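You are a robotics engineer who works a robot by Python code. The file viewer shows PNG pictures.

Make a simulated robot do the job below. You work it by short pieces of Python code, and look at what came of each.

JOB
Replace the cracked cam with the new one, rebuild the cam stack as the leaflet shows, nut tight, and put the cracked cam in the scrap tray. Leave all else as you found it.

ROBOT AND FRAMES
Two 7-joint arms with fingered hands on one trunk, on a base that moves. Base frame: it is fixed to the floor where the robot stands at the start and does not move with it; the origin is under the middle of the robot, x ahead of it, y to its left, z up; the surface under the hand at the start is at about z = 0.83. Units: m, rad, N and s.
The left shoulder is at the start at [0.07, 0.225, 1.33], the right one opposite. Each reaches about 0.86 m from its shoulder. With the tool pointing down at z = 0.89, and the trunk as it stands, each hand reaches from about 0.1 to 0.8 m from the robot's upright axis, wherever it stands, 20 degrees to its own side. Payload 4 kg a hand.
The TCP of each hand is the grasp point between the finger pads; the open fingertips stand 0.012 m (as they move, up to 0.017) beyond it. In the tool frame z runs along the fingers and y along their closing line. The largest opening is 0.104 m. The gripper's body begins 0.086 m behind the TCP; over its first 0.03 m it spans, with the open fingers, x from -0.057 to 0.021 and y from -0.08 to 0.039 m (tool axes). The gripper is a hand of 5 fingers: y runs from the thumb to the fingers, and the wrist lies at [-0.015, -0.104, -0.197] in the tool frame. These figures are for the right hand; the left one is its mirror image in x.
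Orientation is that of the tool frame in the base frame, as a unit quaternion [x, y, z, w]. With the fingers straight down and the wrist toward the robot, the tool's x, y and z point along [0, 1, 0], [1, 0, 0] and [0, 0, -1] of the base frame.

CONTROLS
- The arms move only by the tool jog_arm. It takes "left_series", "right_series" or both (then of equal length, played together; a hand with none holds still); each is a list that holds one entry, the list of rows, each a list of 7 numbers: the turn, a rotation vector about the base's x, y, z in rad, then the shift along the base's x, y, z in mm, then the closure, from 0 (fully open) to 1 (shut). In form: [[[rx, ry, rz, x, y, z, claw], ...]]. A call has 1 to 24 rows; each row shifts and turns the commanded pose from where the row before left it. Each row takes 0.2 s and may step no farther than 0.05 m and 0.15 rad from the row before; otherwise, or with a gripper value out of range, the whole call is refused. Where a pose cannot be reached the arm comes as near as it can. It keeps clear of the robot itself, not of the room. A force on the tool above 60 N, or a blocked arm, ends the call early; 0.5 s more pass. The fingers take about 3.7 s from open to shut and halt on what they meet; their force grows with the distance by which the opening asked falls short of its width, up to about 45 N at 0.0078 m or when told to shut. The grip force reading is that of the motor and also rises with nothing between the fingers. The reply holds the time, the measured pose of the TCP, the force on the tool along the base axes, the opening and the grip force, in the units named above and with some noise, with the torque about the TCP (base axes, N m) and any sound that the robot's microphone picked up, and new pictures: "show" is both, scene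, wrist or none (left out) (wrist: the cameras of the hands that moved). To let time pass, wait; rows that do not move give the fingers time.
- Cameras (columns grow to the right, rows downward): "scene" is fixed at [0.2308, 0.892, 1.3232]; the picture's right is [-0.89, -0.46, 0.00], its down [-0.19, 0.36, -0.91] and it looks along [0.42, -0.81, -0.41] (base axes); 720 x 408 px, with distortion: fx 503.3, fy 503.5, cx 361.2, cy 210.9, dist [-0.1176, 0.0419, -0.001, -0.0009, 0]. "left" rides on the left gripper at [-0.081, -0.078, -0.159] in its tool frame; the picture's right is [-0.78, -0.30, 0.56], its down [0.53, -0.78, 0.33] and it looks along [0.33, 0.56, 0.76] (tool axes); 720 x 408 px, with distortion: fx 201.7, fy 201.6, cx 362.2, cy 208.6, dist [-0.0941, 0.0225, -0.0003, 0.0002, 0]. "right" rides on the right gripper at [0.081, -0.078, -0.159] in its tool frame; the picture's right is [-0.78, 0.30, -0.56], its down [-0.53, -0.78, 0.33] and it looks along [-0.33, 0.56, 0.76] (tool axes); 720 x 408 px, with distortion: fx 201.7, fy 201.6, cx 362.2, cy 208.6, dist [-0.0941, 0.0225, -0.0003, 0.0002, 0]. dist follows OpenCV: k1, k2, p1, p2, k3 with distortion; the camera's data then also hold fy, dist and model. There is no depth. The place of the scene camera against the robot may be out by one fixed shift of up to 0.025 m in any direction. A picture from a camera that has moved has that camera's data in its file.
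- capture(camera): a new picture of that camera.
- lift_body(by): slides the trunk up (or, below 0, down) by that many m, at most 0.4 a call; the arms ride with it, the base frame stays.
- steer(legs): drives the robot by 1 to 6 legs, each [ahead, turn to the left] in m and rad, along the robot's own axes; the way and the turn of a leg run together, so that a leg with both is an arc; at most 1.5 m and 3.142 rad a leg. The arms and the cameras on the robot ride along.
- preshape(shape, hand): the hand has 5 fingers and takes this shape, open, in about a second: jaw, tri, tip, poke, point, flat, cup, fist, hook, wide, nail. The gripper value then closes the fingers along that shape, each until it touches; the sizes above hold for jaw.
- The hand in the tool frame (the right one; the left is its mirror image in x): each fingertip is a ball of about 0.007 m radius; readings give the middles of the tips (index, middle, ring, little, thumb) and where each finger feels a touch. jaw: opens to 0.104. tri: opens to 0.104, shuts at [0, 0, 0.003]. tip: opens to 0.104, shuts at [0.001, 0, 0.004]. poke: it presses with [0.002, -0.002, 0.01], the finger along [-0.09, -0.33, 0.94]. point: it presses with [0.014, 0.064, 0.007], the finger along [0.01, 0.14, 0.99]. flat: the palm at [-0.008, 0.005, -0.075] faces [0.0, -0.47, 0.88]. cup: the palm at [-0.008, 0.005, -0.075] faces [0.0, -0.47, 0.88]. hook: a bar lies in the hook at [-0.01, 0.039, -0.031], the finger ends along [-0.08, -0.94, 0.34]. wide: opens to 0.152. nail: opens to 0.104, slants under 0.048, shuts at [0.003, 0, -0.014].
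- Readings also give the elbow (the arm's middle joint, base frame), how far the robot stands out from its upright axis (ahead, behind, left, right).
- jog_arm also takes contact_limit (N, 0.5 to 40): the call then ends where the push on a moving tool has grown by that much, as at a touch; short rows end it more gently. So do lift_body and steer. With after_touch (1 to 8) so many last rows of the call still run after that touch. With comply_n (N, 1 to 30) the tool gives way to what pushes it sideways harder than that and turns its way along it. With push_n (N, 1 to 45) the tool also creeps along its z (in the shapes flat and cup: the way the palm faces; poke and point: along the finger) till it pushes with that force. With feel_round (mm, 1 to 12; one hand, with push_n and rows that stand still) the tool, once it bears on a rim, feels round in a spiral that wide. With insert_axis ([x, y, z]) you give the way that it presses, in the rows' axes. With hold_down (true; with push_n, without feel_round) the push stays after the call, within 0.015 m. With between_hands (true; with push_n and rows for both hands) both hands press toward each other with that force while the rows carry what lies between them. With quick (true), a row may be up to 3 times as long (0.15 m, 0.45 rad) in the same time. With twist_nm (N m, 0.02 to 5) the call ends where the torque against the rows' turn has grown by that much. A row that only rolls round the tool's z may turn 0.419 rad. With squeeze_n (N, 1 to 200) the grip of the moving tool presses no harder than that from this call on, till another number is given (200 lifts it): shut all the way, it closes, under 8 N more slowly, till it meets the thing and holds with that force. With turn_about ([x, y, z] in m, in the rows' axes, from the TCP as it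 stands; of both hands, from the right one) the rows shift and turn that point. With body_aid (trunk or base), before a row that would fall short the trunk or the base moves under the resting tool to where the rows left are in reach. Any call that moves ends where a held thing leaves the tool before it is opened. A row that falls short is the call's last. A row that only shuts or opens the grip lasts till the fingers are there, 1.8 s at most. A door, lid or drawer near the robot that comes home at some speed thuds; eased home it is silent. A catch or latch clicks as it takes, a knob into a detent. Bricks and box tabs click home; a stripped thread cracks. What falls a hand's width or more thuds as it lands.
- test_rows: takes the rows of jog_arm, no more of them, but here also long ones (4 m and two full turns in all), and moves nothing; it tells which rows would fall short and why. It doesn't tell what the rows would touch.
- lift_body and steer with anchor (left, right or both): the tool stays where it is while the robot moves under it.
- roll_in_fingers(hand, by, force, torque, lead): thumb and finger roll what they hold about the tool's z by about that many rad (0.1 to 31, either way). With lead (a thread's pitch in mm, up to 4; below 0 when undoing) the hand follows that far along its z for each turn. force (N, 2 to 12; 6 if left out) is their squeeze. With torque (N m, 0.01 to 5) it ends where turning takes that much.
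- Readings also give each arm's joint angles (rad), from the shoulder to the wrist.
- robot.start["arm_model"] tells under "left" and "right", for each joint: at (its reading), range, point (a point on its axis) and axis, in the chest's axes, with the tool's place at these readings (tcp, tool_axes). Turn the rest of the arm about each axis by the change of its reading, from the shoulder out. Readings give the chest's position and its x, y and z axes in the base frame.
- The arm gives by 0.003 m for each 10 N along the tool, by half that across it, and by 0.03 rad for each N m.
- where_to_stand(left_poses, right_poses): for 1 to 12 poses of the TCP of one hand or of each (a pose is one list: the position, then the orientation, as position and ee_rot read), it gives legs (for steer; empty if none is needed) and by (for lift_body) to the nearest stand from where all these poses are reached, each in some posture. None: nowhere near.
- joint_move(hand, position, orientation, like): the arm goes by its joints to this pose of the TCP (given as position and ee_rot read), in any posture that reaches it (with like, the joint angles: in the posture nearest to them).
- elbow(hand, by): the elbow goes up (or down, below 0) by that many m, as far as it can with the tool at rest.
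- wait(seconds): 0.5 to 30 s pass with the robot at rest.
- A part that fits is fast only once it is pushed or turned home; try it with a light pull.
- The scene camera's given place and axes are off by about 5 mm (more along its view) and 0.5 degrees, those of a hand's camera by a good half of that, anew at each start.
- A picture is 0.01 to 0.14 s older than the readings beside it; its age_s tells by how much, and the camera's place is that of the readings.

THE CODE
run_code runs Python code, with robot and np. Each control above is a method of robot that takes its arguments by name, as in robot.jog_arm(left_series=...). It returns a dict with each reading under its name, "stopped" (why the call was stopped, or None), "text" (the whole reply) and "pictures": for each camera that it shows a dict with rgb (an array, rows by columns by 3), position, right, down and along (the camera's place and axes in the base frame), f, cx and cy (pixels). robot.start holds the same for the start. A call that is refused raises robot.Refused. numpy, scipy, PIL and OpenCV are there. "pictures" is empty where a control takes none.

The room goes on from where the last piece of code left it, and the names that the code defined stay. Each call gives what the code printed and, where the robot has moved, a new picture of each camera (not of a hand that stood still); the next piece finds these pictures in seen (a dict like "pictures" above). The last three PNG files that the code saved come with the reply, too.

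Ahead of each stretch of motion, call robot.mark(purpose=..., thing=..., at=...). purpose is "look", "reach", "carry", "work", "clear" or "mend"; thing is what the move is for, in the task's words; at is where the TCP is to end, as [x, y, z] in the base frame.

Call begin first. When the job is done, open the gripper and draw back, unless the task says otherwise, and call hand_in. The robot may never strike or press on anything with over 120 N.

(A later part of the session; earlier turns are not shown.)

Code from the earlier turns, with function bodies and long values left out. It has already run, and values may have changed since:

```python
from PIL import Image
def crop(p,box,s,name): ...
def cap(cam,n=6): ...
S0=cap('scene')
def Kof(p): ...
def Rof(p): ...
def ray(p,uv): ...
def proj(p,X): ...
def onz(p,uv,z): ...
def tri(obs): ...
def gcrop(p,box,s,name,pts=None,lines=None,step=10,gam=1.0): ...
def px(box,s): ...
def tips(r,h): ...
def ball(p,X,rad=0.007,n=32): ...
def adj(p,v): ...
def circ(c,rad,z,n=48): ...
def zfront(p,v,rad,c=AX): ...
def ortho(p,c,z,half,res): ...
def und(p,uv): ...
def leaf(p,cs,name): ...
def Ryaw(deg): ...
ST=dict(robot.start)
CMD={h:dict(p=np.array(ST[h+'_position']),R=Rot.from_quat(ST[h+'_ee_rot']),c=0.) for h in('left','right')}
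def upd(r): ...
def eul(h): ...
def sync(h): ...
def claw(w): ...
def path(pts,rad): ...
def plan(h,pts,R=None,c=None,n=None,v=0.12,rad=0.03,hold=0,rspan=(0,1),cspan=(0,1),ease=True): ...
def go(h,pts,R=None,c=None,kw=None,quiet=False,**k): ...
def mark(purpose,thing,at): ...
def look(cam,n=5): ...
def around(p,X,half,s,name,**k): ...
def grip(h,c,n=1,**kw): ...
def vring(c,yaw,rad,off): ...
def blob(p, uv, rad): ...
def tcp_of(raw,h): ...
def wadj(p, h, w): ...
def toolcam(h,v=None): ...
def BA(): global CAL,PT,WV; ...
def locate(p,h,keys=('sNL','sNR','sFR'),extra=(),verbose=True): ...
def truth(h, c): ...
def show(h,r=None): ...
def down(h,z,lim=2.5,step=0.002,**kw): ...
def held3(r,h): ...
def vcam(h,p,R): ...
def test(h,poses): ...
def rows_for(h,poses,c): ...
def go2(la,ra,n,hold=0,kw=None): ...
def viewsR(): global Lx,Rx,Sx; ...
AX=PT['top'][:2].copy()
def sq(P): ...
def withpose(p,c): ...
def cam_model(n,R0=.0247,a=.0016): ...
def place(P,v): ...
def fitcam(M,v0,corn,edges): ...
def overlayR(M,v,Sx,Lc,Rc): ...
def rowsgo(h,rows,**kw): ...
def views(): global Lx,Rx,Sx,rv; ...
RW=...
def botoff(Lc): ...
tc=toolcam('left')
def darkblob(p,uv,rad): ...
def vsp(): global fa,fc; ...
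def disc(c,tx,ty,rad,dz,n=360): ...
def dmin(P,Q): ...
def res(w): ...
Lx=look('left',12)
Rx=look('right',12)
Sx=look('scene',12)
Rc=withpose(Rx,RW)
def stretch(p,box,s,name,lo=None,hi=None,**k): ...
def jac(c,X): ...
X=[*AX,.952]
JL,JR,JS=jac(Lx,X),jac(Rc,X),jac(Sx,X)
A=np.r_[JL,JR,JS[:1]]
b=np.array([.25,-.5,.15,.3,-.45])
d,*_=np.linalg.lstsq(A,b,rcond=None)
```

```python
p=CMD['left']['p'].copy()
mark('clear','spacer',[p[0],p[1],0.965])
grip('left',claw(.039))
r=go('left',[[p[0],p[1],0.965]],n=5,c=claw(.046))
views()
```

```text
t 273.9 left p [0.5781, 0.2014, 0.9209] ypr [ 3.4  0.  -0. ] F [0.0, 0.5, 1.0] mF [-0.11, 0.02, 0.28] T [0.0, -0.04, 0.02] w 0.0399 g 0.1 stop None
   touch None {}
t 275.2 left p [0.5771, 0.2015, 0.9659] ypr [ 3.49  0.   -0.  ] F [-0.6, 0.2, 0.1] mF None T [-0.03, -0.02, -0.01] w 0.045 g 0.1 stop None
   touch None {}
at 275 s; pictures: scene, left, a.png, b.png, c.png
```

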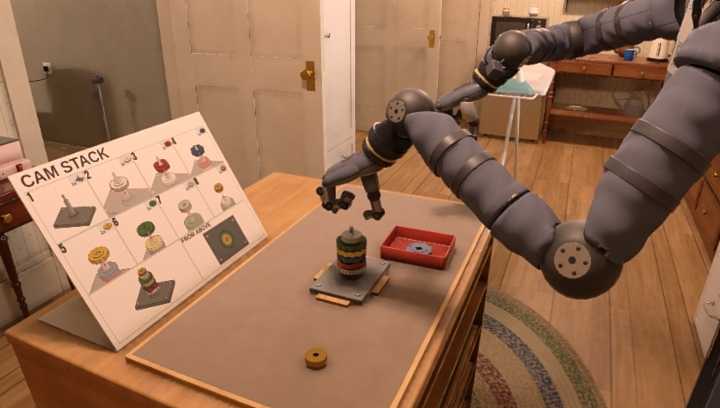

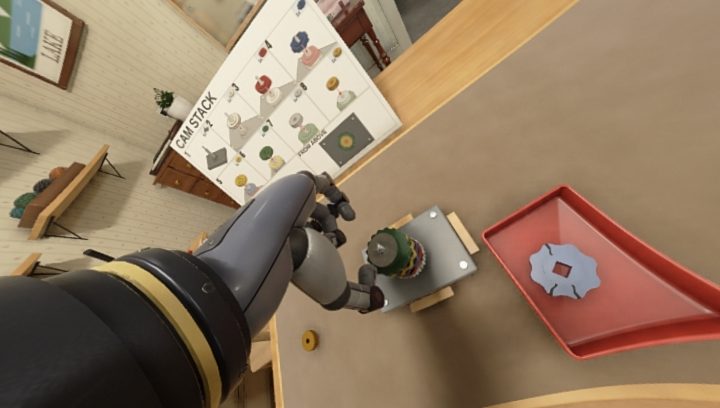

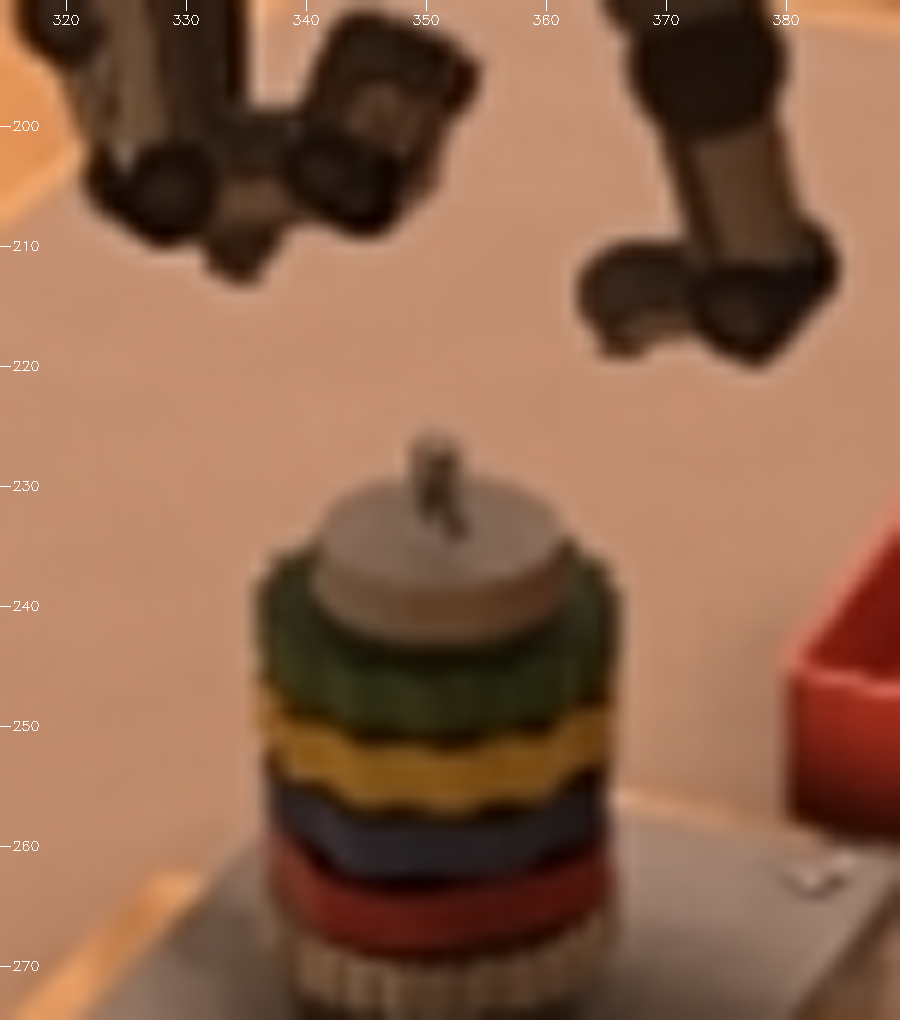

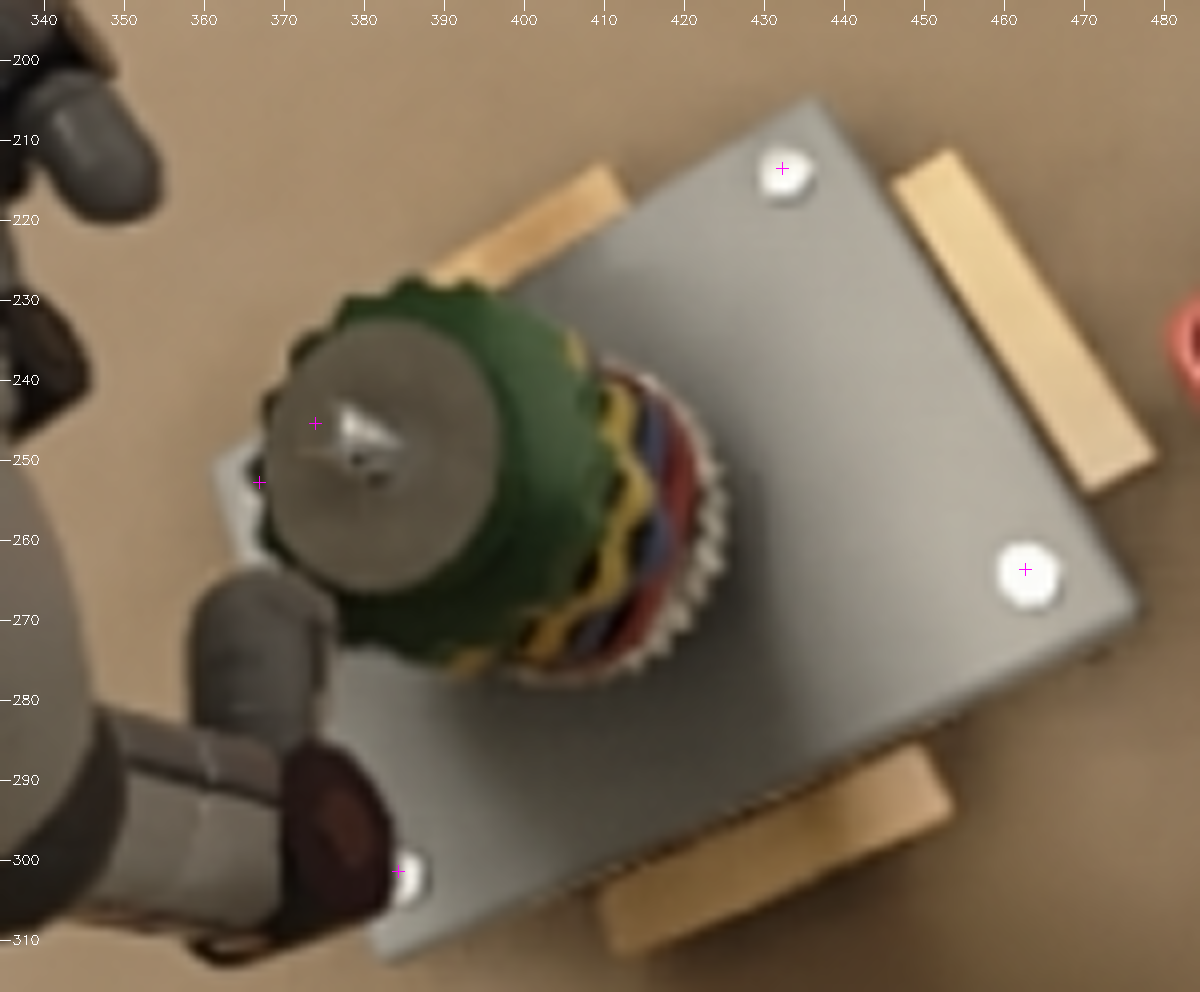

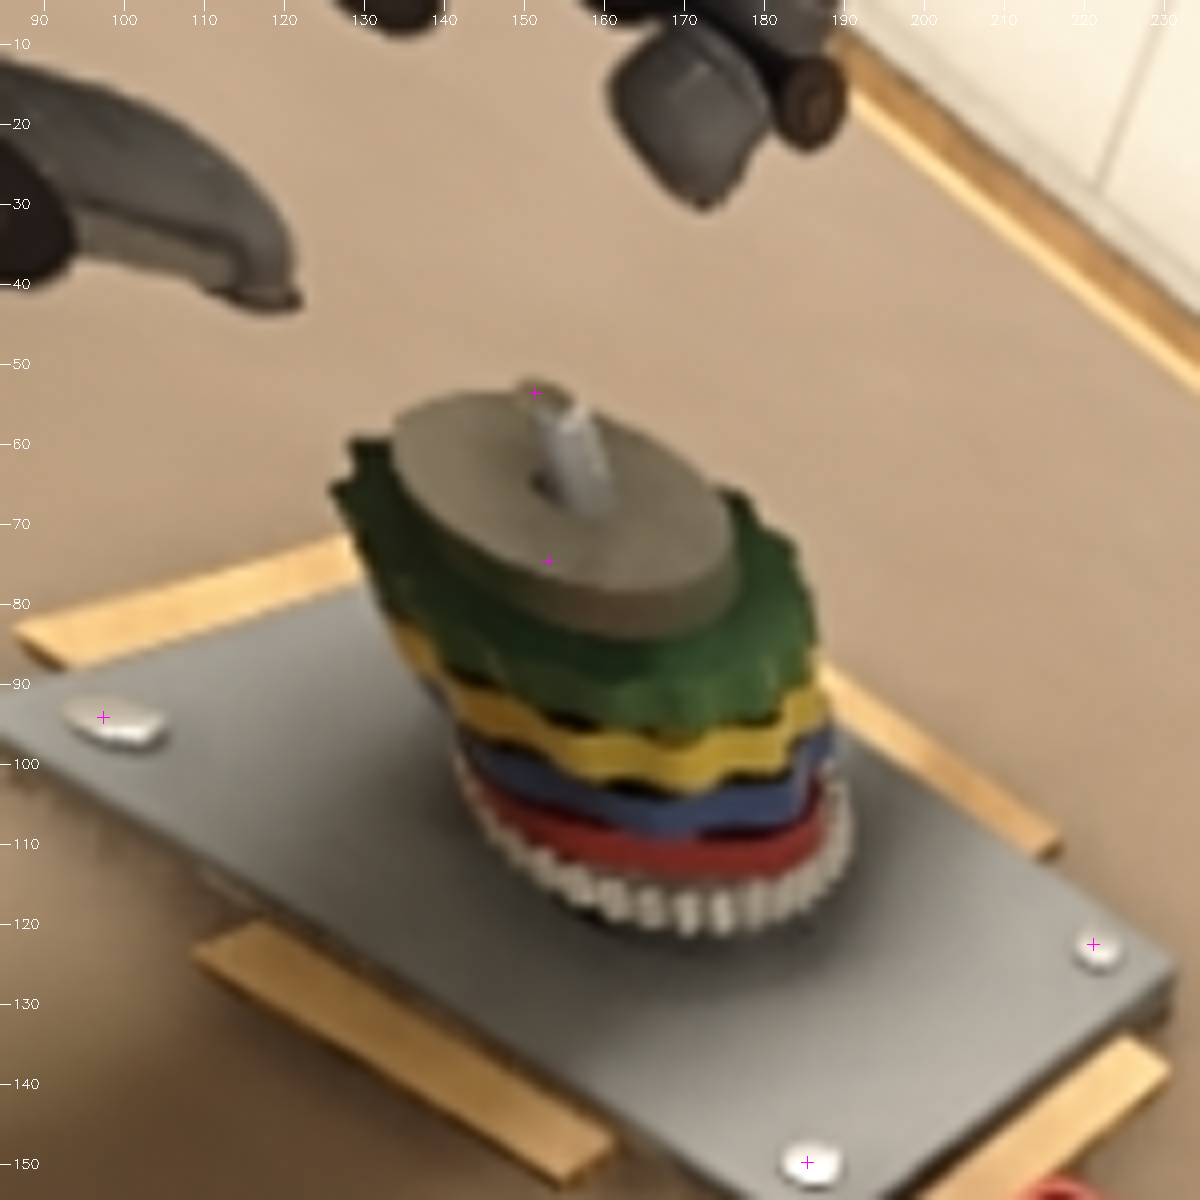

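```python
a=gcrop(S0,(325,215,380,285),9,None,gam=.7);b=gcrop(Sx,(325,215,380,285),9,None,gam=.7)
Image.fromarray(np.hstack([a,b])).save('a.png')
uS=darkblob(Sx,(316,353.5),3.5);uL=darkblob(Lx,(308.5,340.5),2.5)
print(uS,uL,tri([(Sx,uS),(Lx,uL)]),onz(Sx,uS,.8575))
gcrop(Sx,(298,342,334,376),24,'b.png',gam=.7,step=4);gcrop(Lx,(295,325,325,355),24,'c.png',gam=.7,step=4);
```

```text
[315.40971739 354.33719655] [307.29571442 340.49922531] (array([0.51891798, 0.41599879, 0.85627214]), [array([0.15, 0.06]), array([-0.07, -0.12])]) [0.51837436 0.41719211 0.8575    ]
at 275 s; pictures: a.png, b.png, c.png
```

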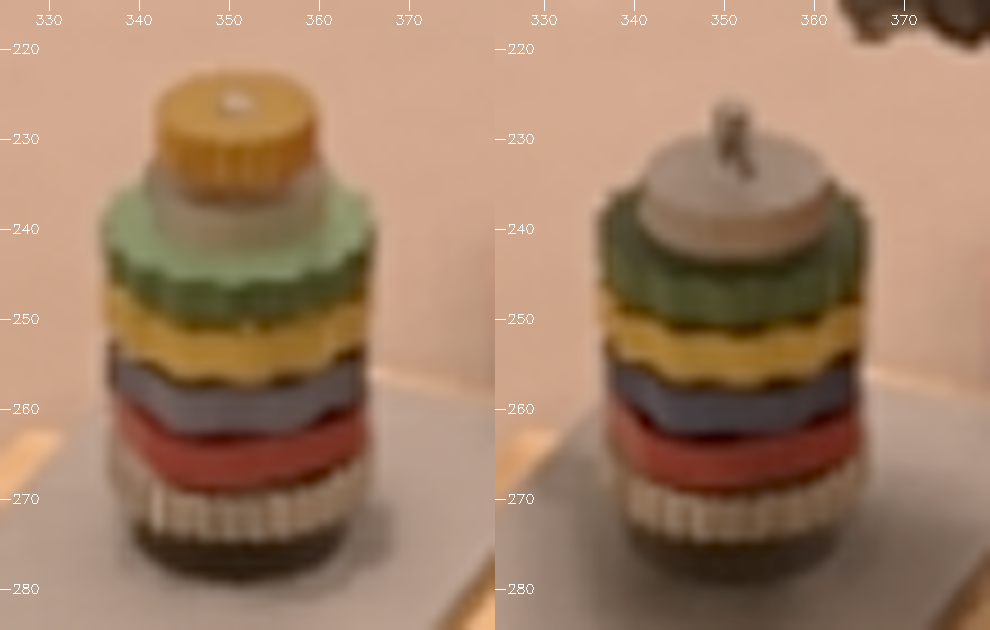

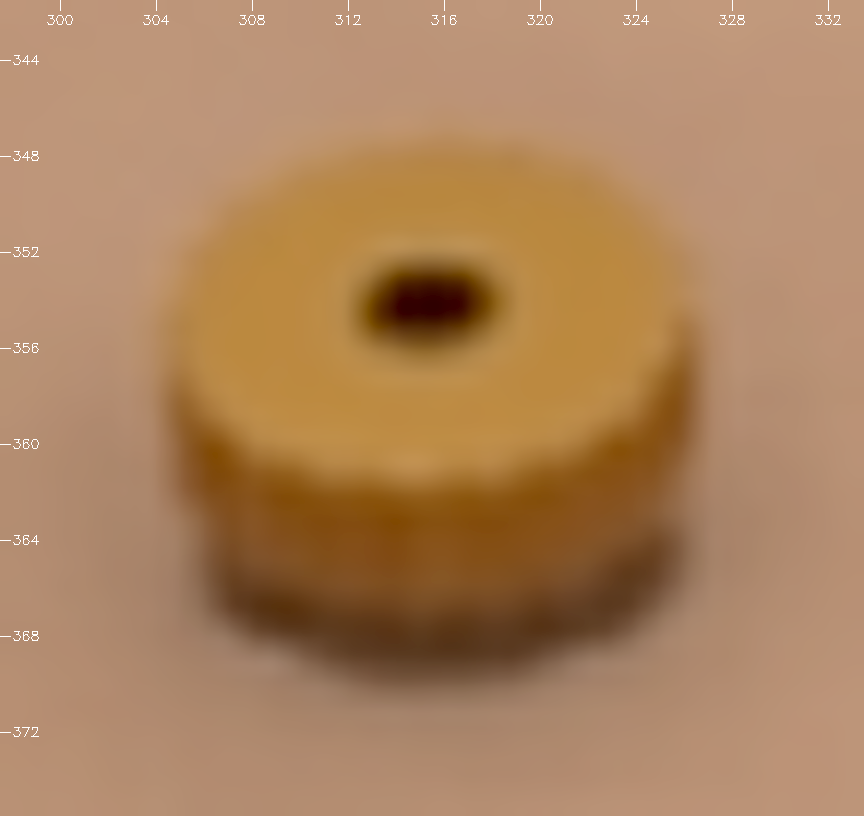

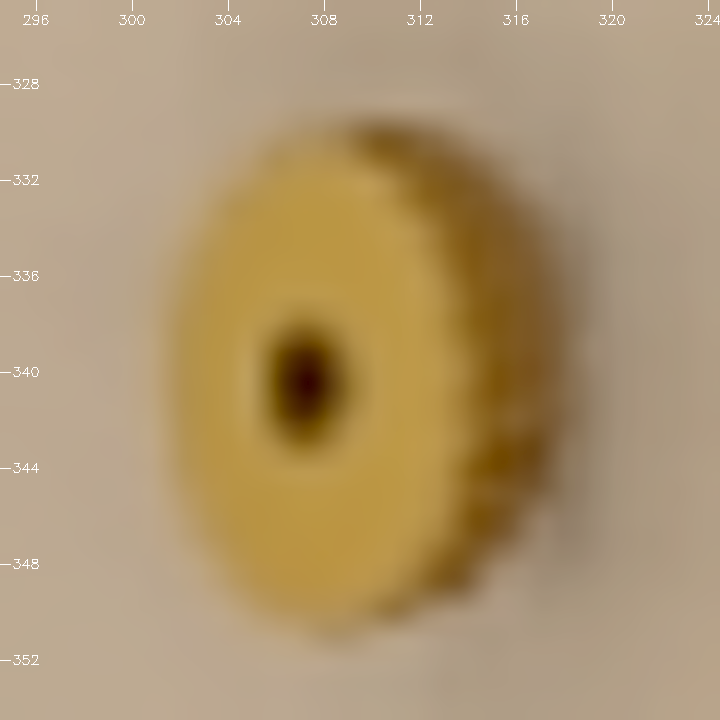

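```python
mark('reach','nut',[0.5195,0.4155,0.8555])
r=upd(robot.preshape(shape='tip',hand='left'));CMD['left']['c']=0.0
r=go('left',[[0.56,0.28,0.972],[0.5195,0.415,0.93],[0.5195,0.415,0.866]],c=claw(.048),n=18,rad=.05,hold=2)
print(r['left_fingertips'])
def vnut():
    global Sx,Lx
    Sx=look('scene');Lx=look('left')
    gcrop(Lx,(330,200,420,290),10,'b.png',gam=.7);gcrop(Sx,(280,320,350,390),13,'a.png',gam=.7)
vnut()
```

```text
t 280.2 left p [0.5189, 0.4143, 0.8664] ypr [ 3.4   0.16 -0.  ] F [0.2, 0.3, 0.8] mF [0.23, -0.16, -0.05] T [-0.01, 0.02, 0.01] w 0.0477 g 0.1 stop None
   touch None {}
[[-0.0002, 0.03, 0.0039], [0.0086, -0.0035, -0.0474], [0.025, -0.0071, -0.055], [0.0363, -0.008, -0.0619], [0.0, -0.0308, 0.0027]]
at 280 s; pictures: scene, left, b.png, a.png
```

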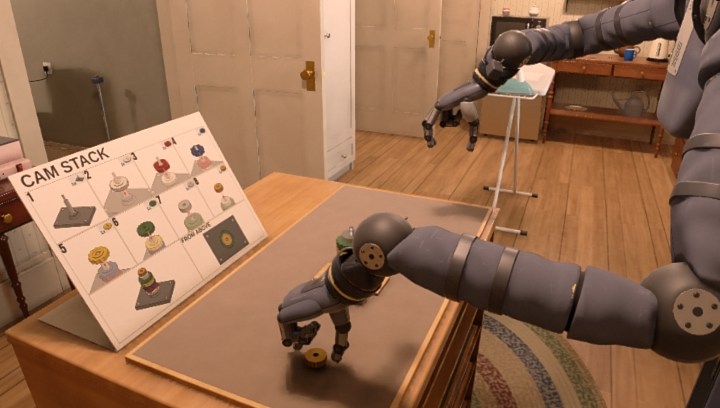

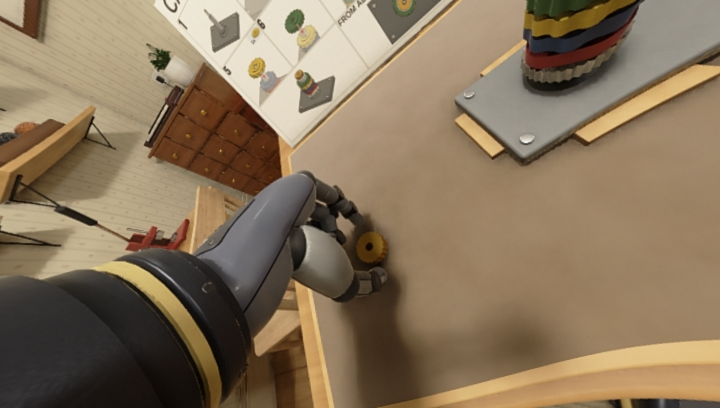

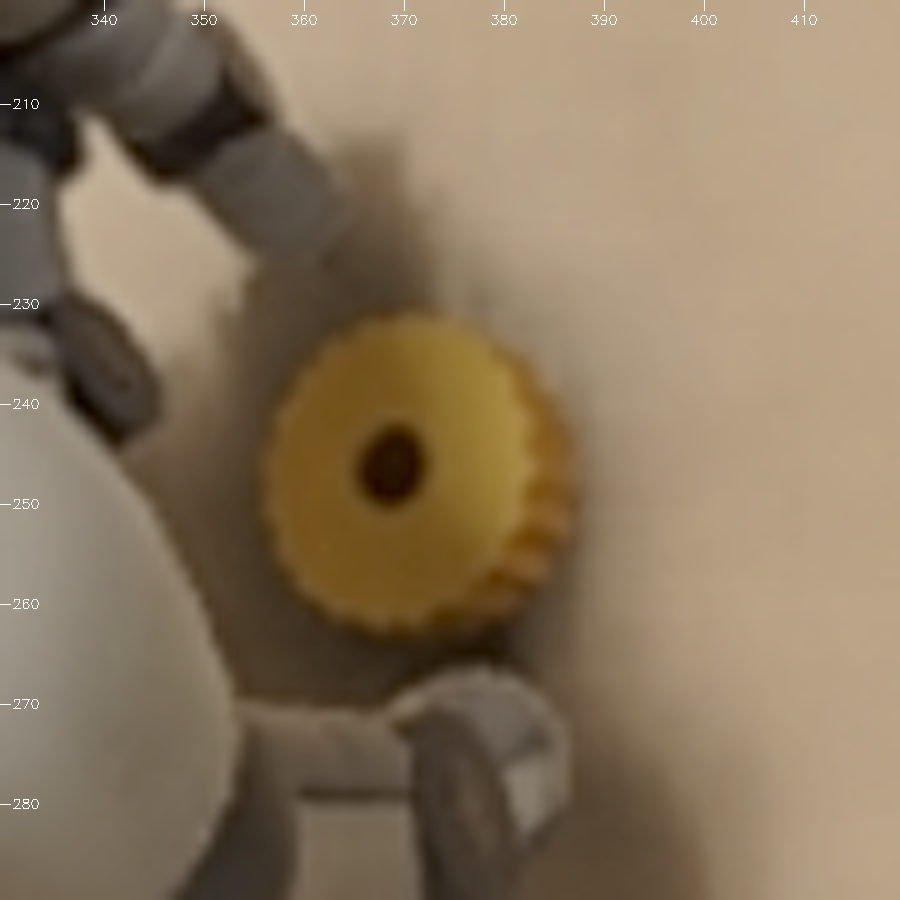

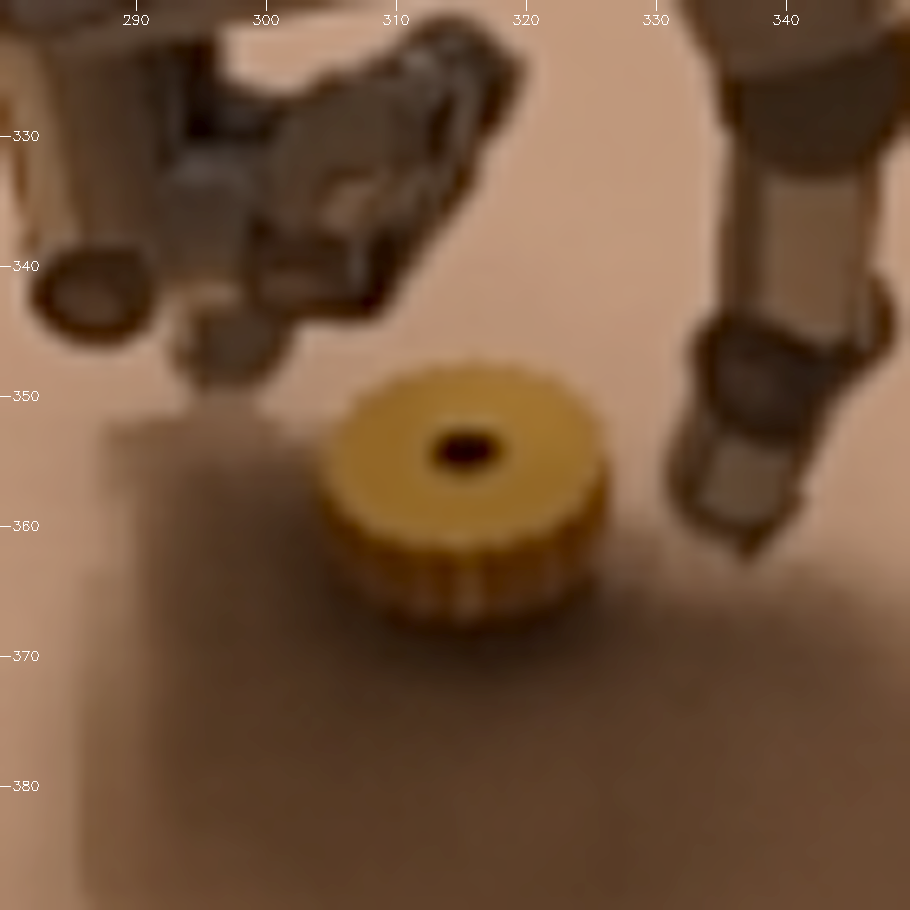

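```python
uL=darkblob(Lx,(368.8,246.2),6);uS=darkblob(Sx,(315.4,354.3),4);print(uL,uS)
X,e=tri([(Sx,uS),(Lx,uL)]);t,Rt=tcp_of(Lx['raw'],'left');print(X,e,t,np.round(Rt.T@(X-t)*1e3,1))
for z in (.007,.008,.009,.010,.011): print(z,np.round(onz(tc,uL,z)*1e3,2))
for z in (-.003,-.002,-.001,0): print('ref',z,np.round(onz(tc,(364.1,244.6),z)*1e3,2))
lt=dict(tc);lt['rgb']=Lx['rgb'];ft=np.array(ST['left_fingertips'])
gcrop(lt,(330,200,420,290),10,'b.png',gam=.7,pts=ft[[0,4]]);
```

```text
[368.62539579 246.23543406] [315.39786323 354.37351875]
[0.51907627 0.41657937 0.85689782] [array([-0.17, -0.11]), array([0.17, 0.24])] [0.51884304 0.41582002 0.86649683] [0.7 0.3 9.6]
0.007 [-0.44 -0.66  7.  ]
0.008 [ 0.05 -0.19  8.  ]
0.009 [0.53 0.29 9.  ]
0.01 [ 1.02  0.76 10.  ]
0.011 [ 1.51  1.23 11.  ]
ref -0.003 [-1.46 -1.55 -3.  ]
ref -0.002 [-0.95 -1.05 -2.  ]
ref -0.001 [-0.44 -0.55 -1.  ]
ref 0 [ 0.07 -0.06  0.  ]
at 280 s; pictures: b.png
```

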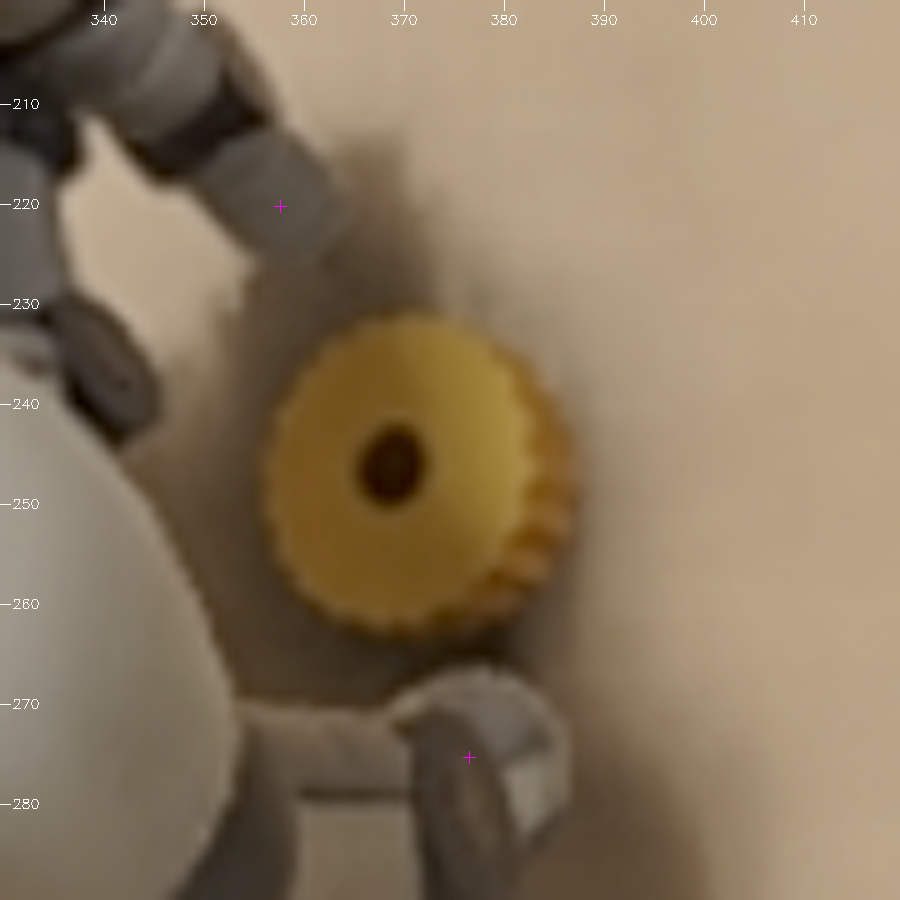

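```python
p=CMD['left']['p']
r=go('left',[[p[0]+.0006,p[1]+.0011,p[2]-.006],[p[0]+.0006,p[1]+.0011,p[2]-.0118]],c=claw(.041),n=5,rad=.003,hold=1,kw=dict(contact_limit=2.5))
vnut();uL=darkblob(Lx,(362.8,243.8),6);uS=darkblob(Sx,(315.4,354.3),4);print(uL,uS)
X,e=tri([(Sx,uS),(Lx,uL)]);t,Rt=tcp_of(Lx['raw'],'left');print(X,e,t,np.round(Rt.T@(X-t)*1e3,1),r['left_fingertips'])
```

```text
t 281.8 left p [0.5194, 0.4163, 0.8541] ypr [ 3.4  0.  -0. ] F [0.2, -0.1, 0.0] mF None T [0.04, 0.02, -0.02] w 0.0409 g 0.1 stop None
   touch [[-0.0031, 0.0288, 0.0115], None, None, None, [-0.0037, -0.0318, 0.0116]] {}
[362.80698761 244.39592149] [315.38353642 354.37271946]
[0.51907702 0.41616998 0.85637272] [array([0.01, 0.01]), array([-0.01, -0.02])] [0.51940151 0.41609477 0.85401075] [ 0.1 -0.3 -2.4] [[0.0001, 0.0272, 0.0036], [0.0086, -0.0035, -0.0474], [0.025, -0.0071, -0.055], [0.0363, -0.008, -0.0619], [0.0005, -0.028, 0.0031]]
at 282 s; pictures: scene, left, b.png, a.png
```

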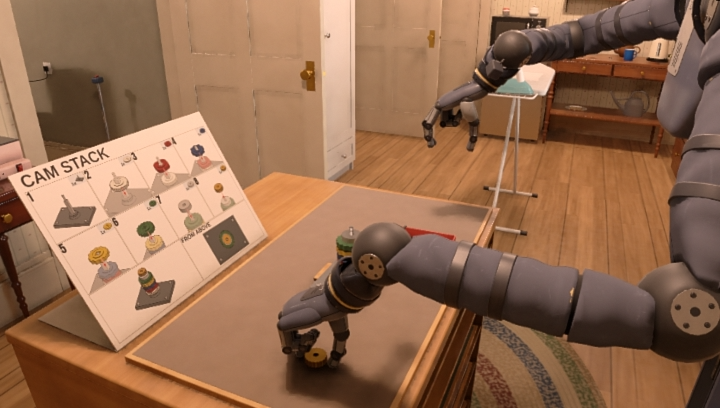

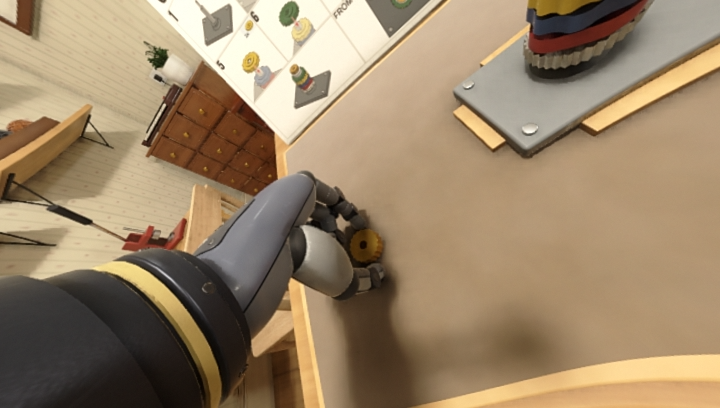

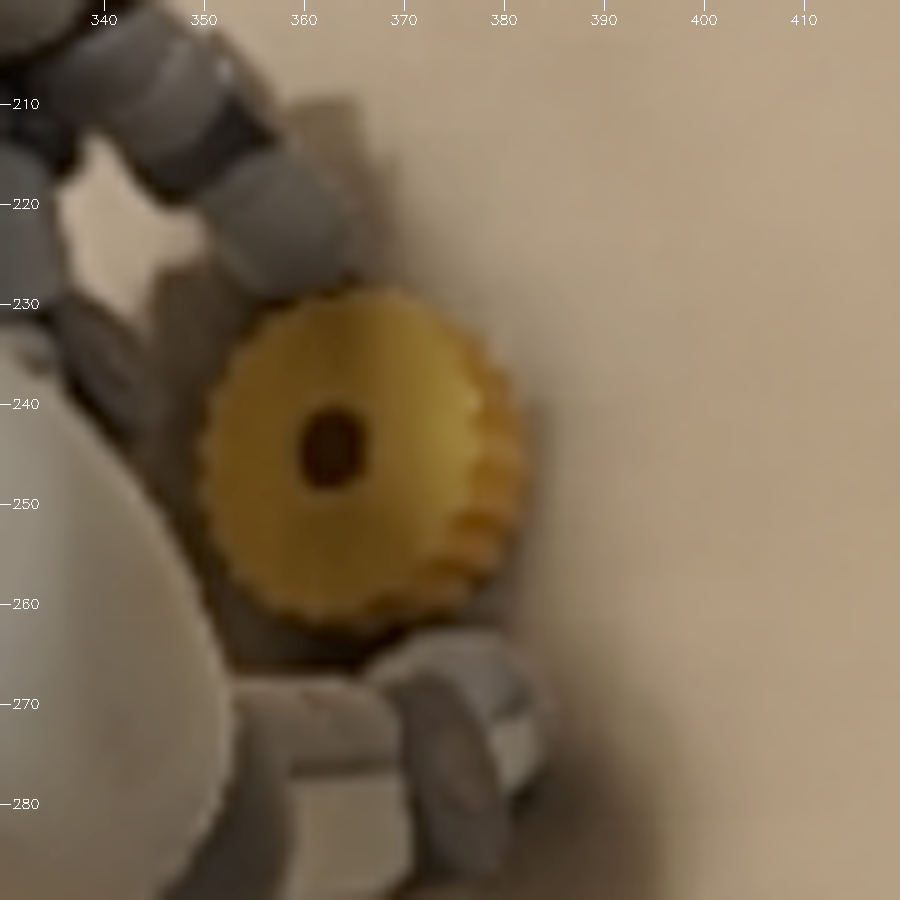

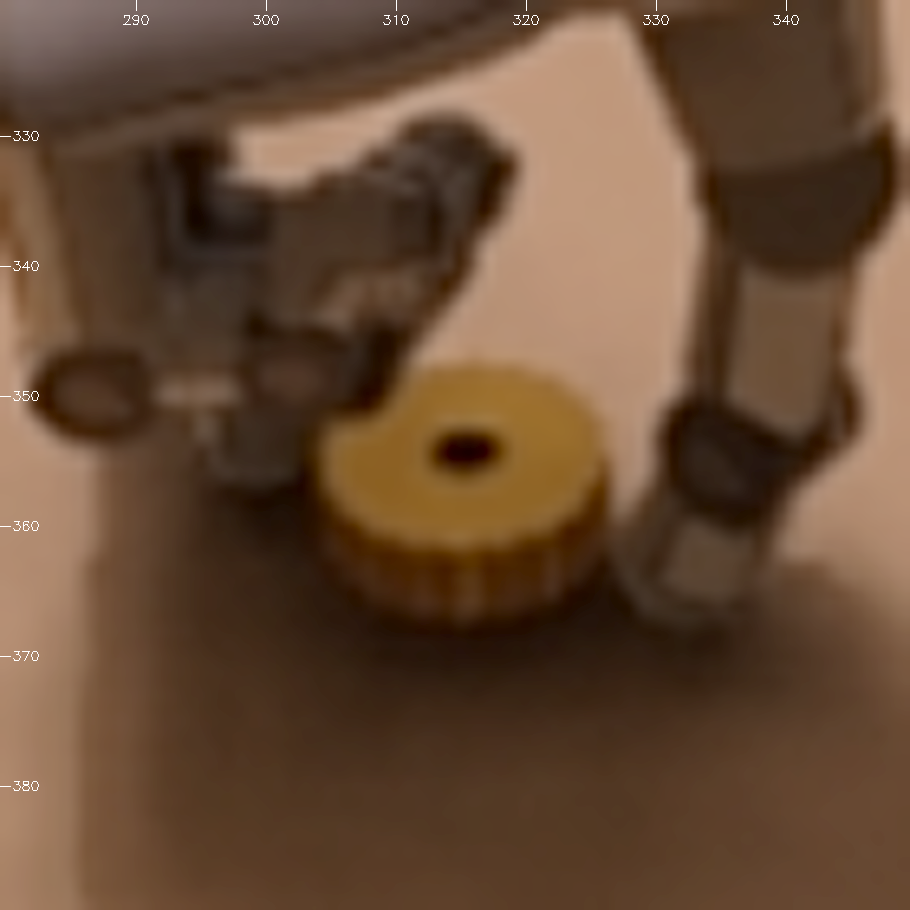

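```python
r=grip('left',1.0,2,squeeze_n=7)
print(r['left_fingertips'])
mark('carry','nut',[AX[0],AX[1],0.970])
if r['left_touch'] and r['left_touch'][0] and r['left_touch'][4] and .026<r['left_width']<.036:
    p=CMD['left']['p'];r=go('left',[[p[0],p[1],p[2]+.02]],n=4,hold=2)
vnut();uL=darkblob(Lx,(362.8,244.4),6);print(uL)
```

```text
t 283.5 left p [0.5193, 0.4163, 0.8543] ypr [ 3.4   0.16 -0.  ] F [-0.5, 0.9, 0.7] mF [-0.52, 0.05, 1.14] T [0.01, 0.02, -0.01] w 0.0263 g 7.0 stop None
   touch [[-0.0002, 0.0159, 0.0038], None, None, None, [-0.001, -0.0144, 0.0043]] {}
[[-0.0003, 0.0194, 0.0034], [0.0093, -0.0037, -0.0527], [0.0242, -0.0068, -0.0611], [0.0363, -0.0075, -0.0672], [0.0004, -0.0193, 0.0028]]
t 284.8 left p [0.5186, 0.4176, 0.8742] ypr [ 3.4   0.16 -0.  ] F [-1.0, 0.2, 0.7] mF [-0.01, -0.44, -0.93] T [0.04, -0.02, -0.03] w 0.026 g 7.2 stop None
   touch [[0.0002, 0.0167, 0.0044], None, None, None, [-0.0007, -0.0125, 0.0033]] {}
[362.48970346 242.89751914]
at 285 s; pictures: scene, left, b.png, a.png
```

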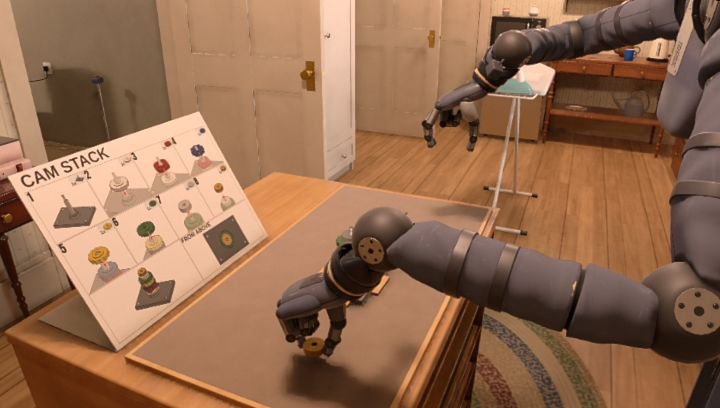

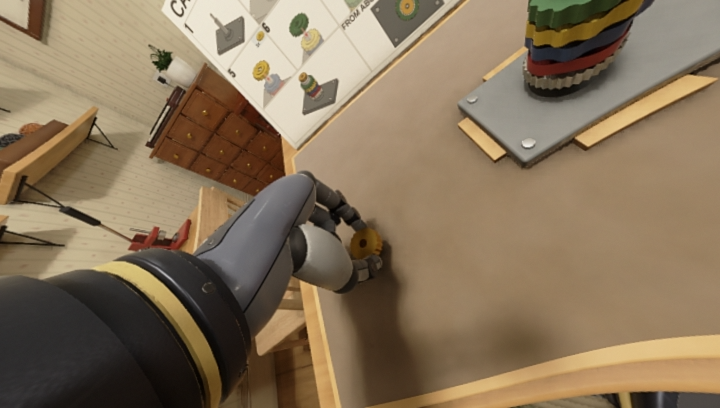

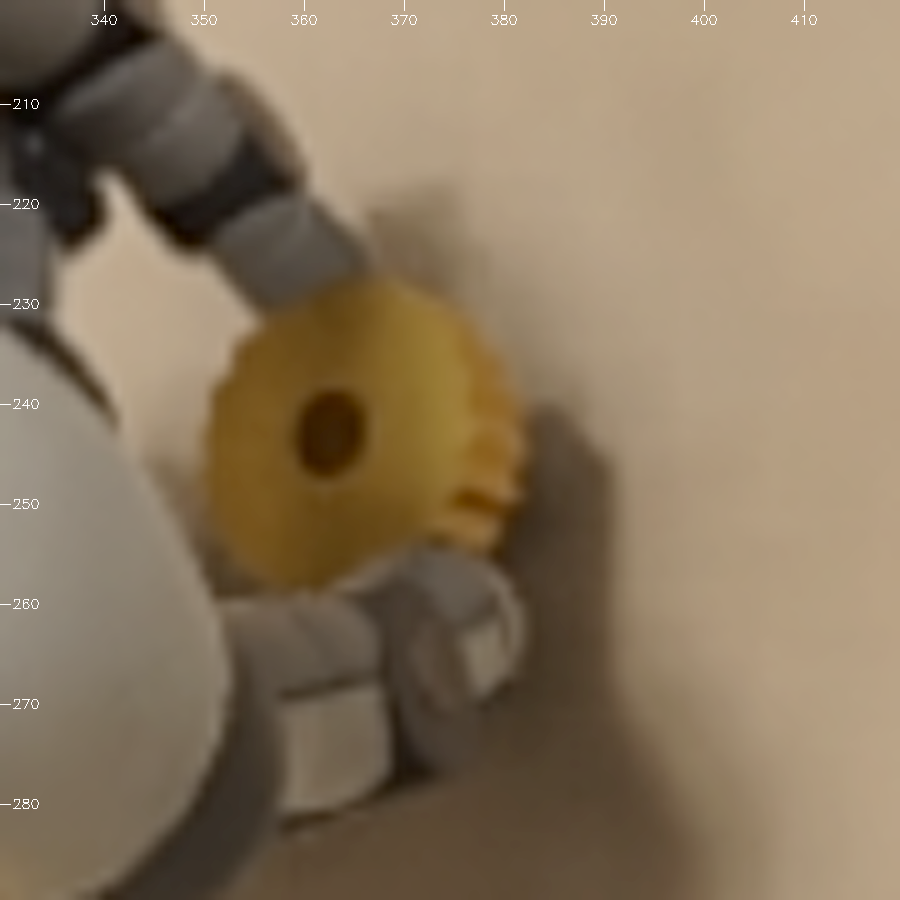

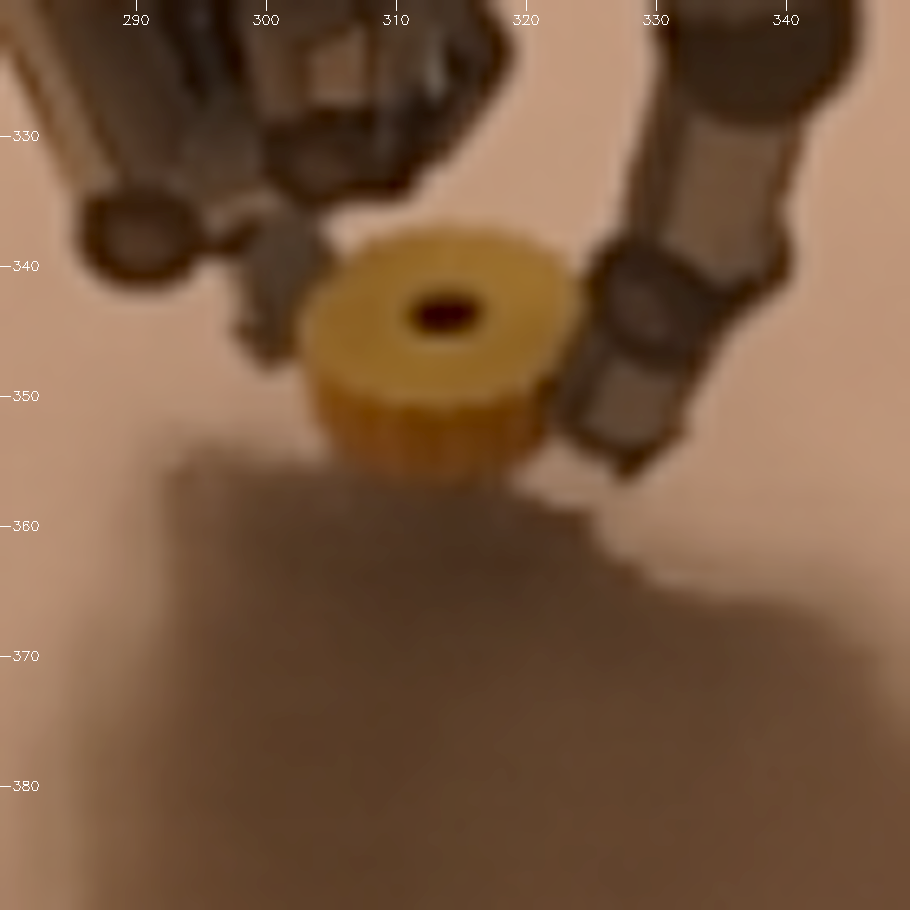

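```python
p=CMD['left']['p'];tg=[AX[0]-.0012,AX[1]+.0003,0.970]
mark('carry','nut',[AX[0],AX[1],0.957])
r=go('left',[[p[0]+.006,p[1]-.025,0.986],[tg[0]-.001,tg[1]+.004,0.986],tg],n=22,rad=.06,hold=2)
views();uL=darkblob(Lx,(362.5,242.9),6);print(uL)
```

```text
t 289.7 left p [0.5744, 0.1982, 0.9699] ypr [ 3.4   0.16 -0.  ] F [0.5, -0.4, -1.1] mF [0.21, -0.25, -0.65] T [-0.03, -0.02, -0.02] w 0.0254 g 6.4 stop None
   touch [[-0.0003, 0.0164, 0.0038], None, None, None, [-0.0003, -0.0135, 0.0027]] {}
[362.4456781 243.0558448]
at 290 s; pictures: scene, left, a.png, b.png, c.png
```

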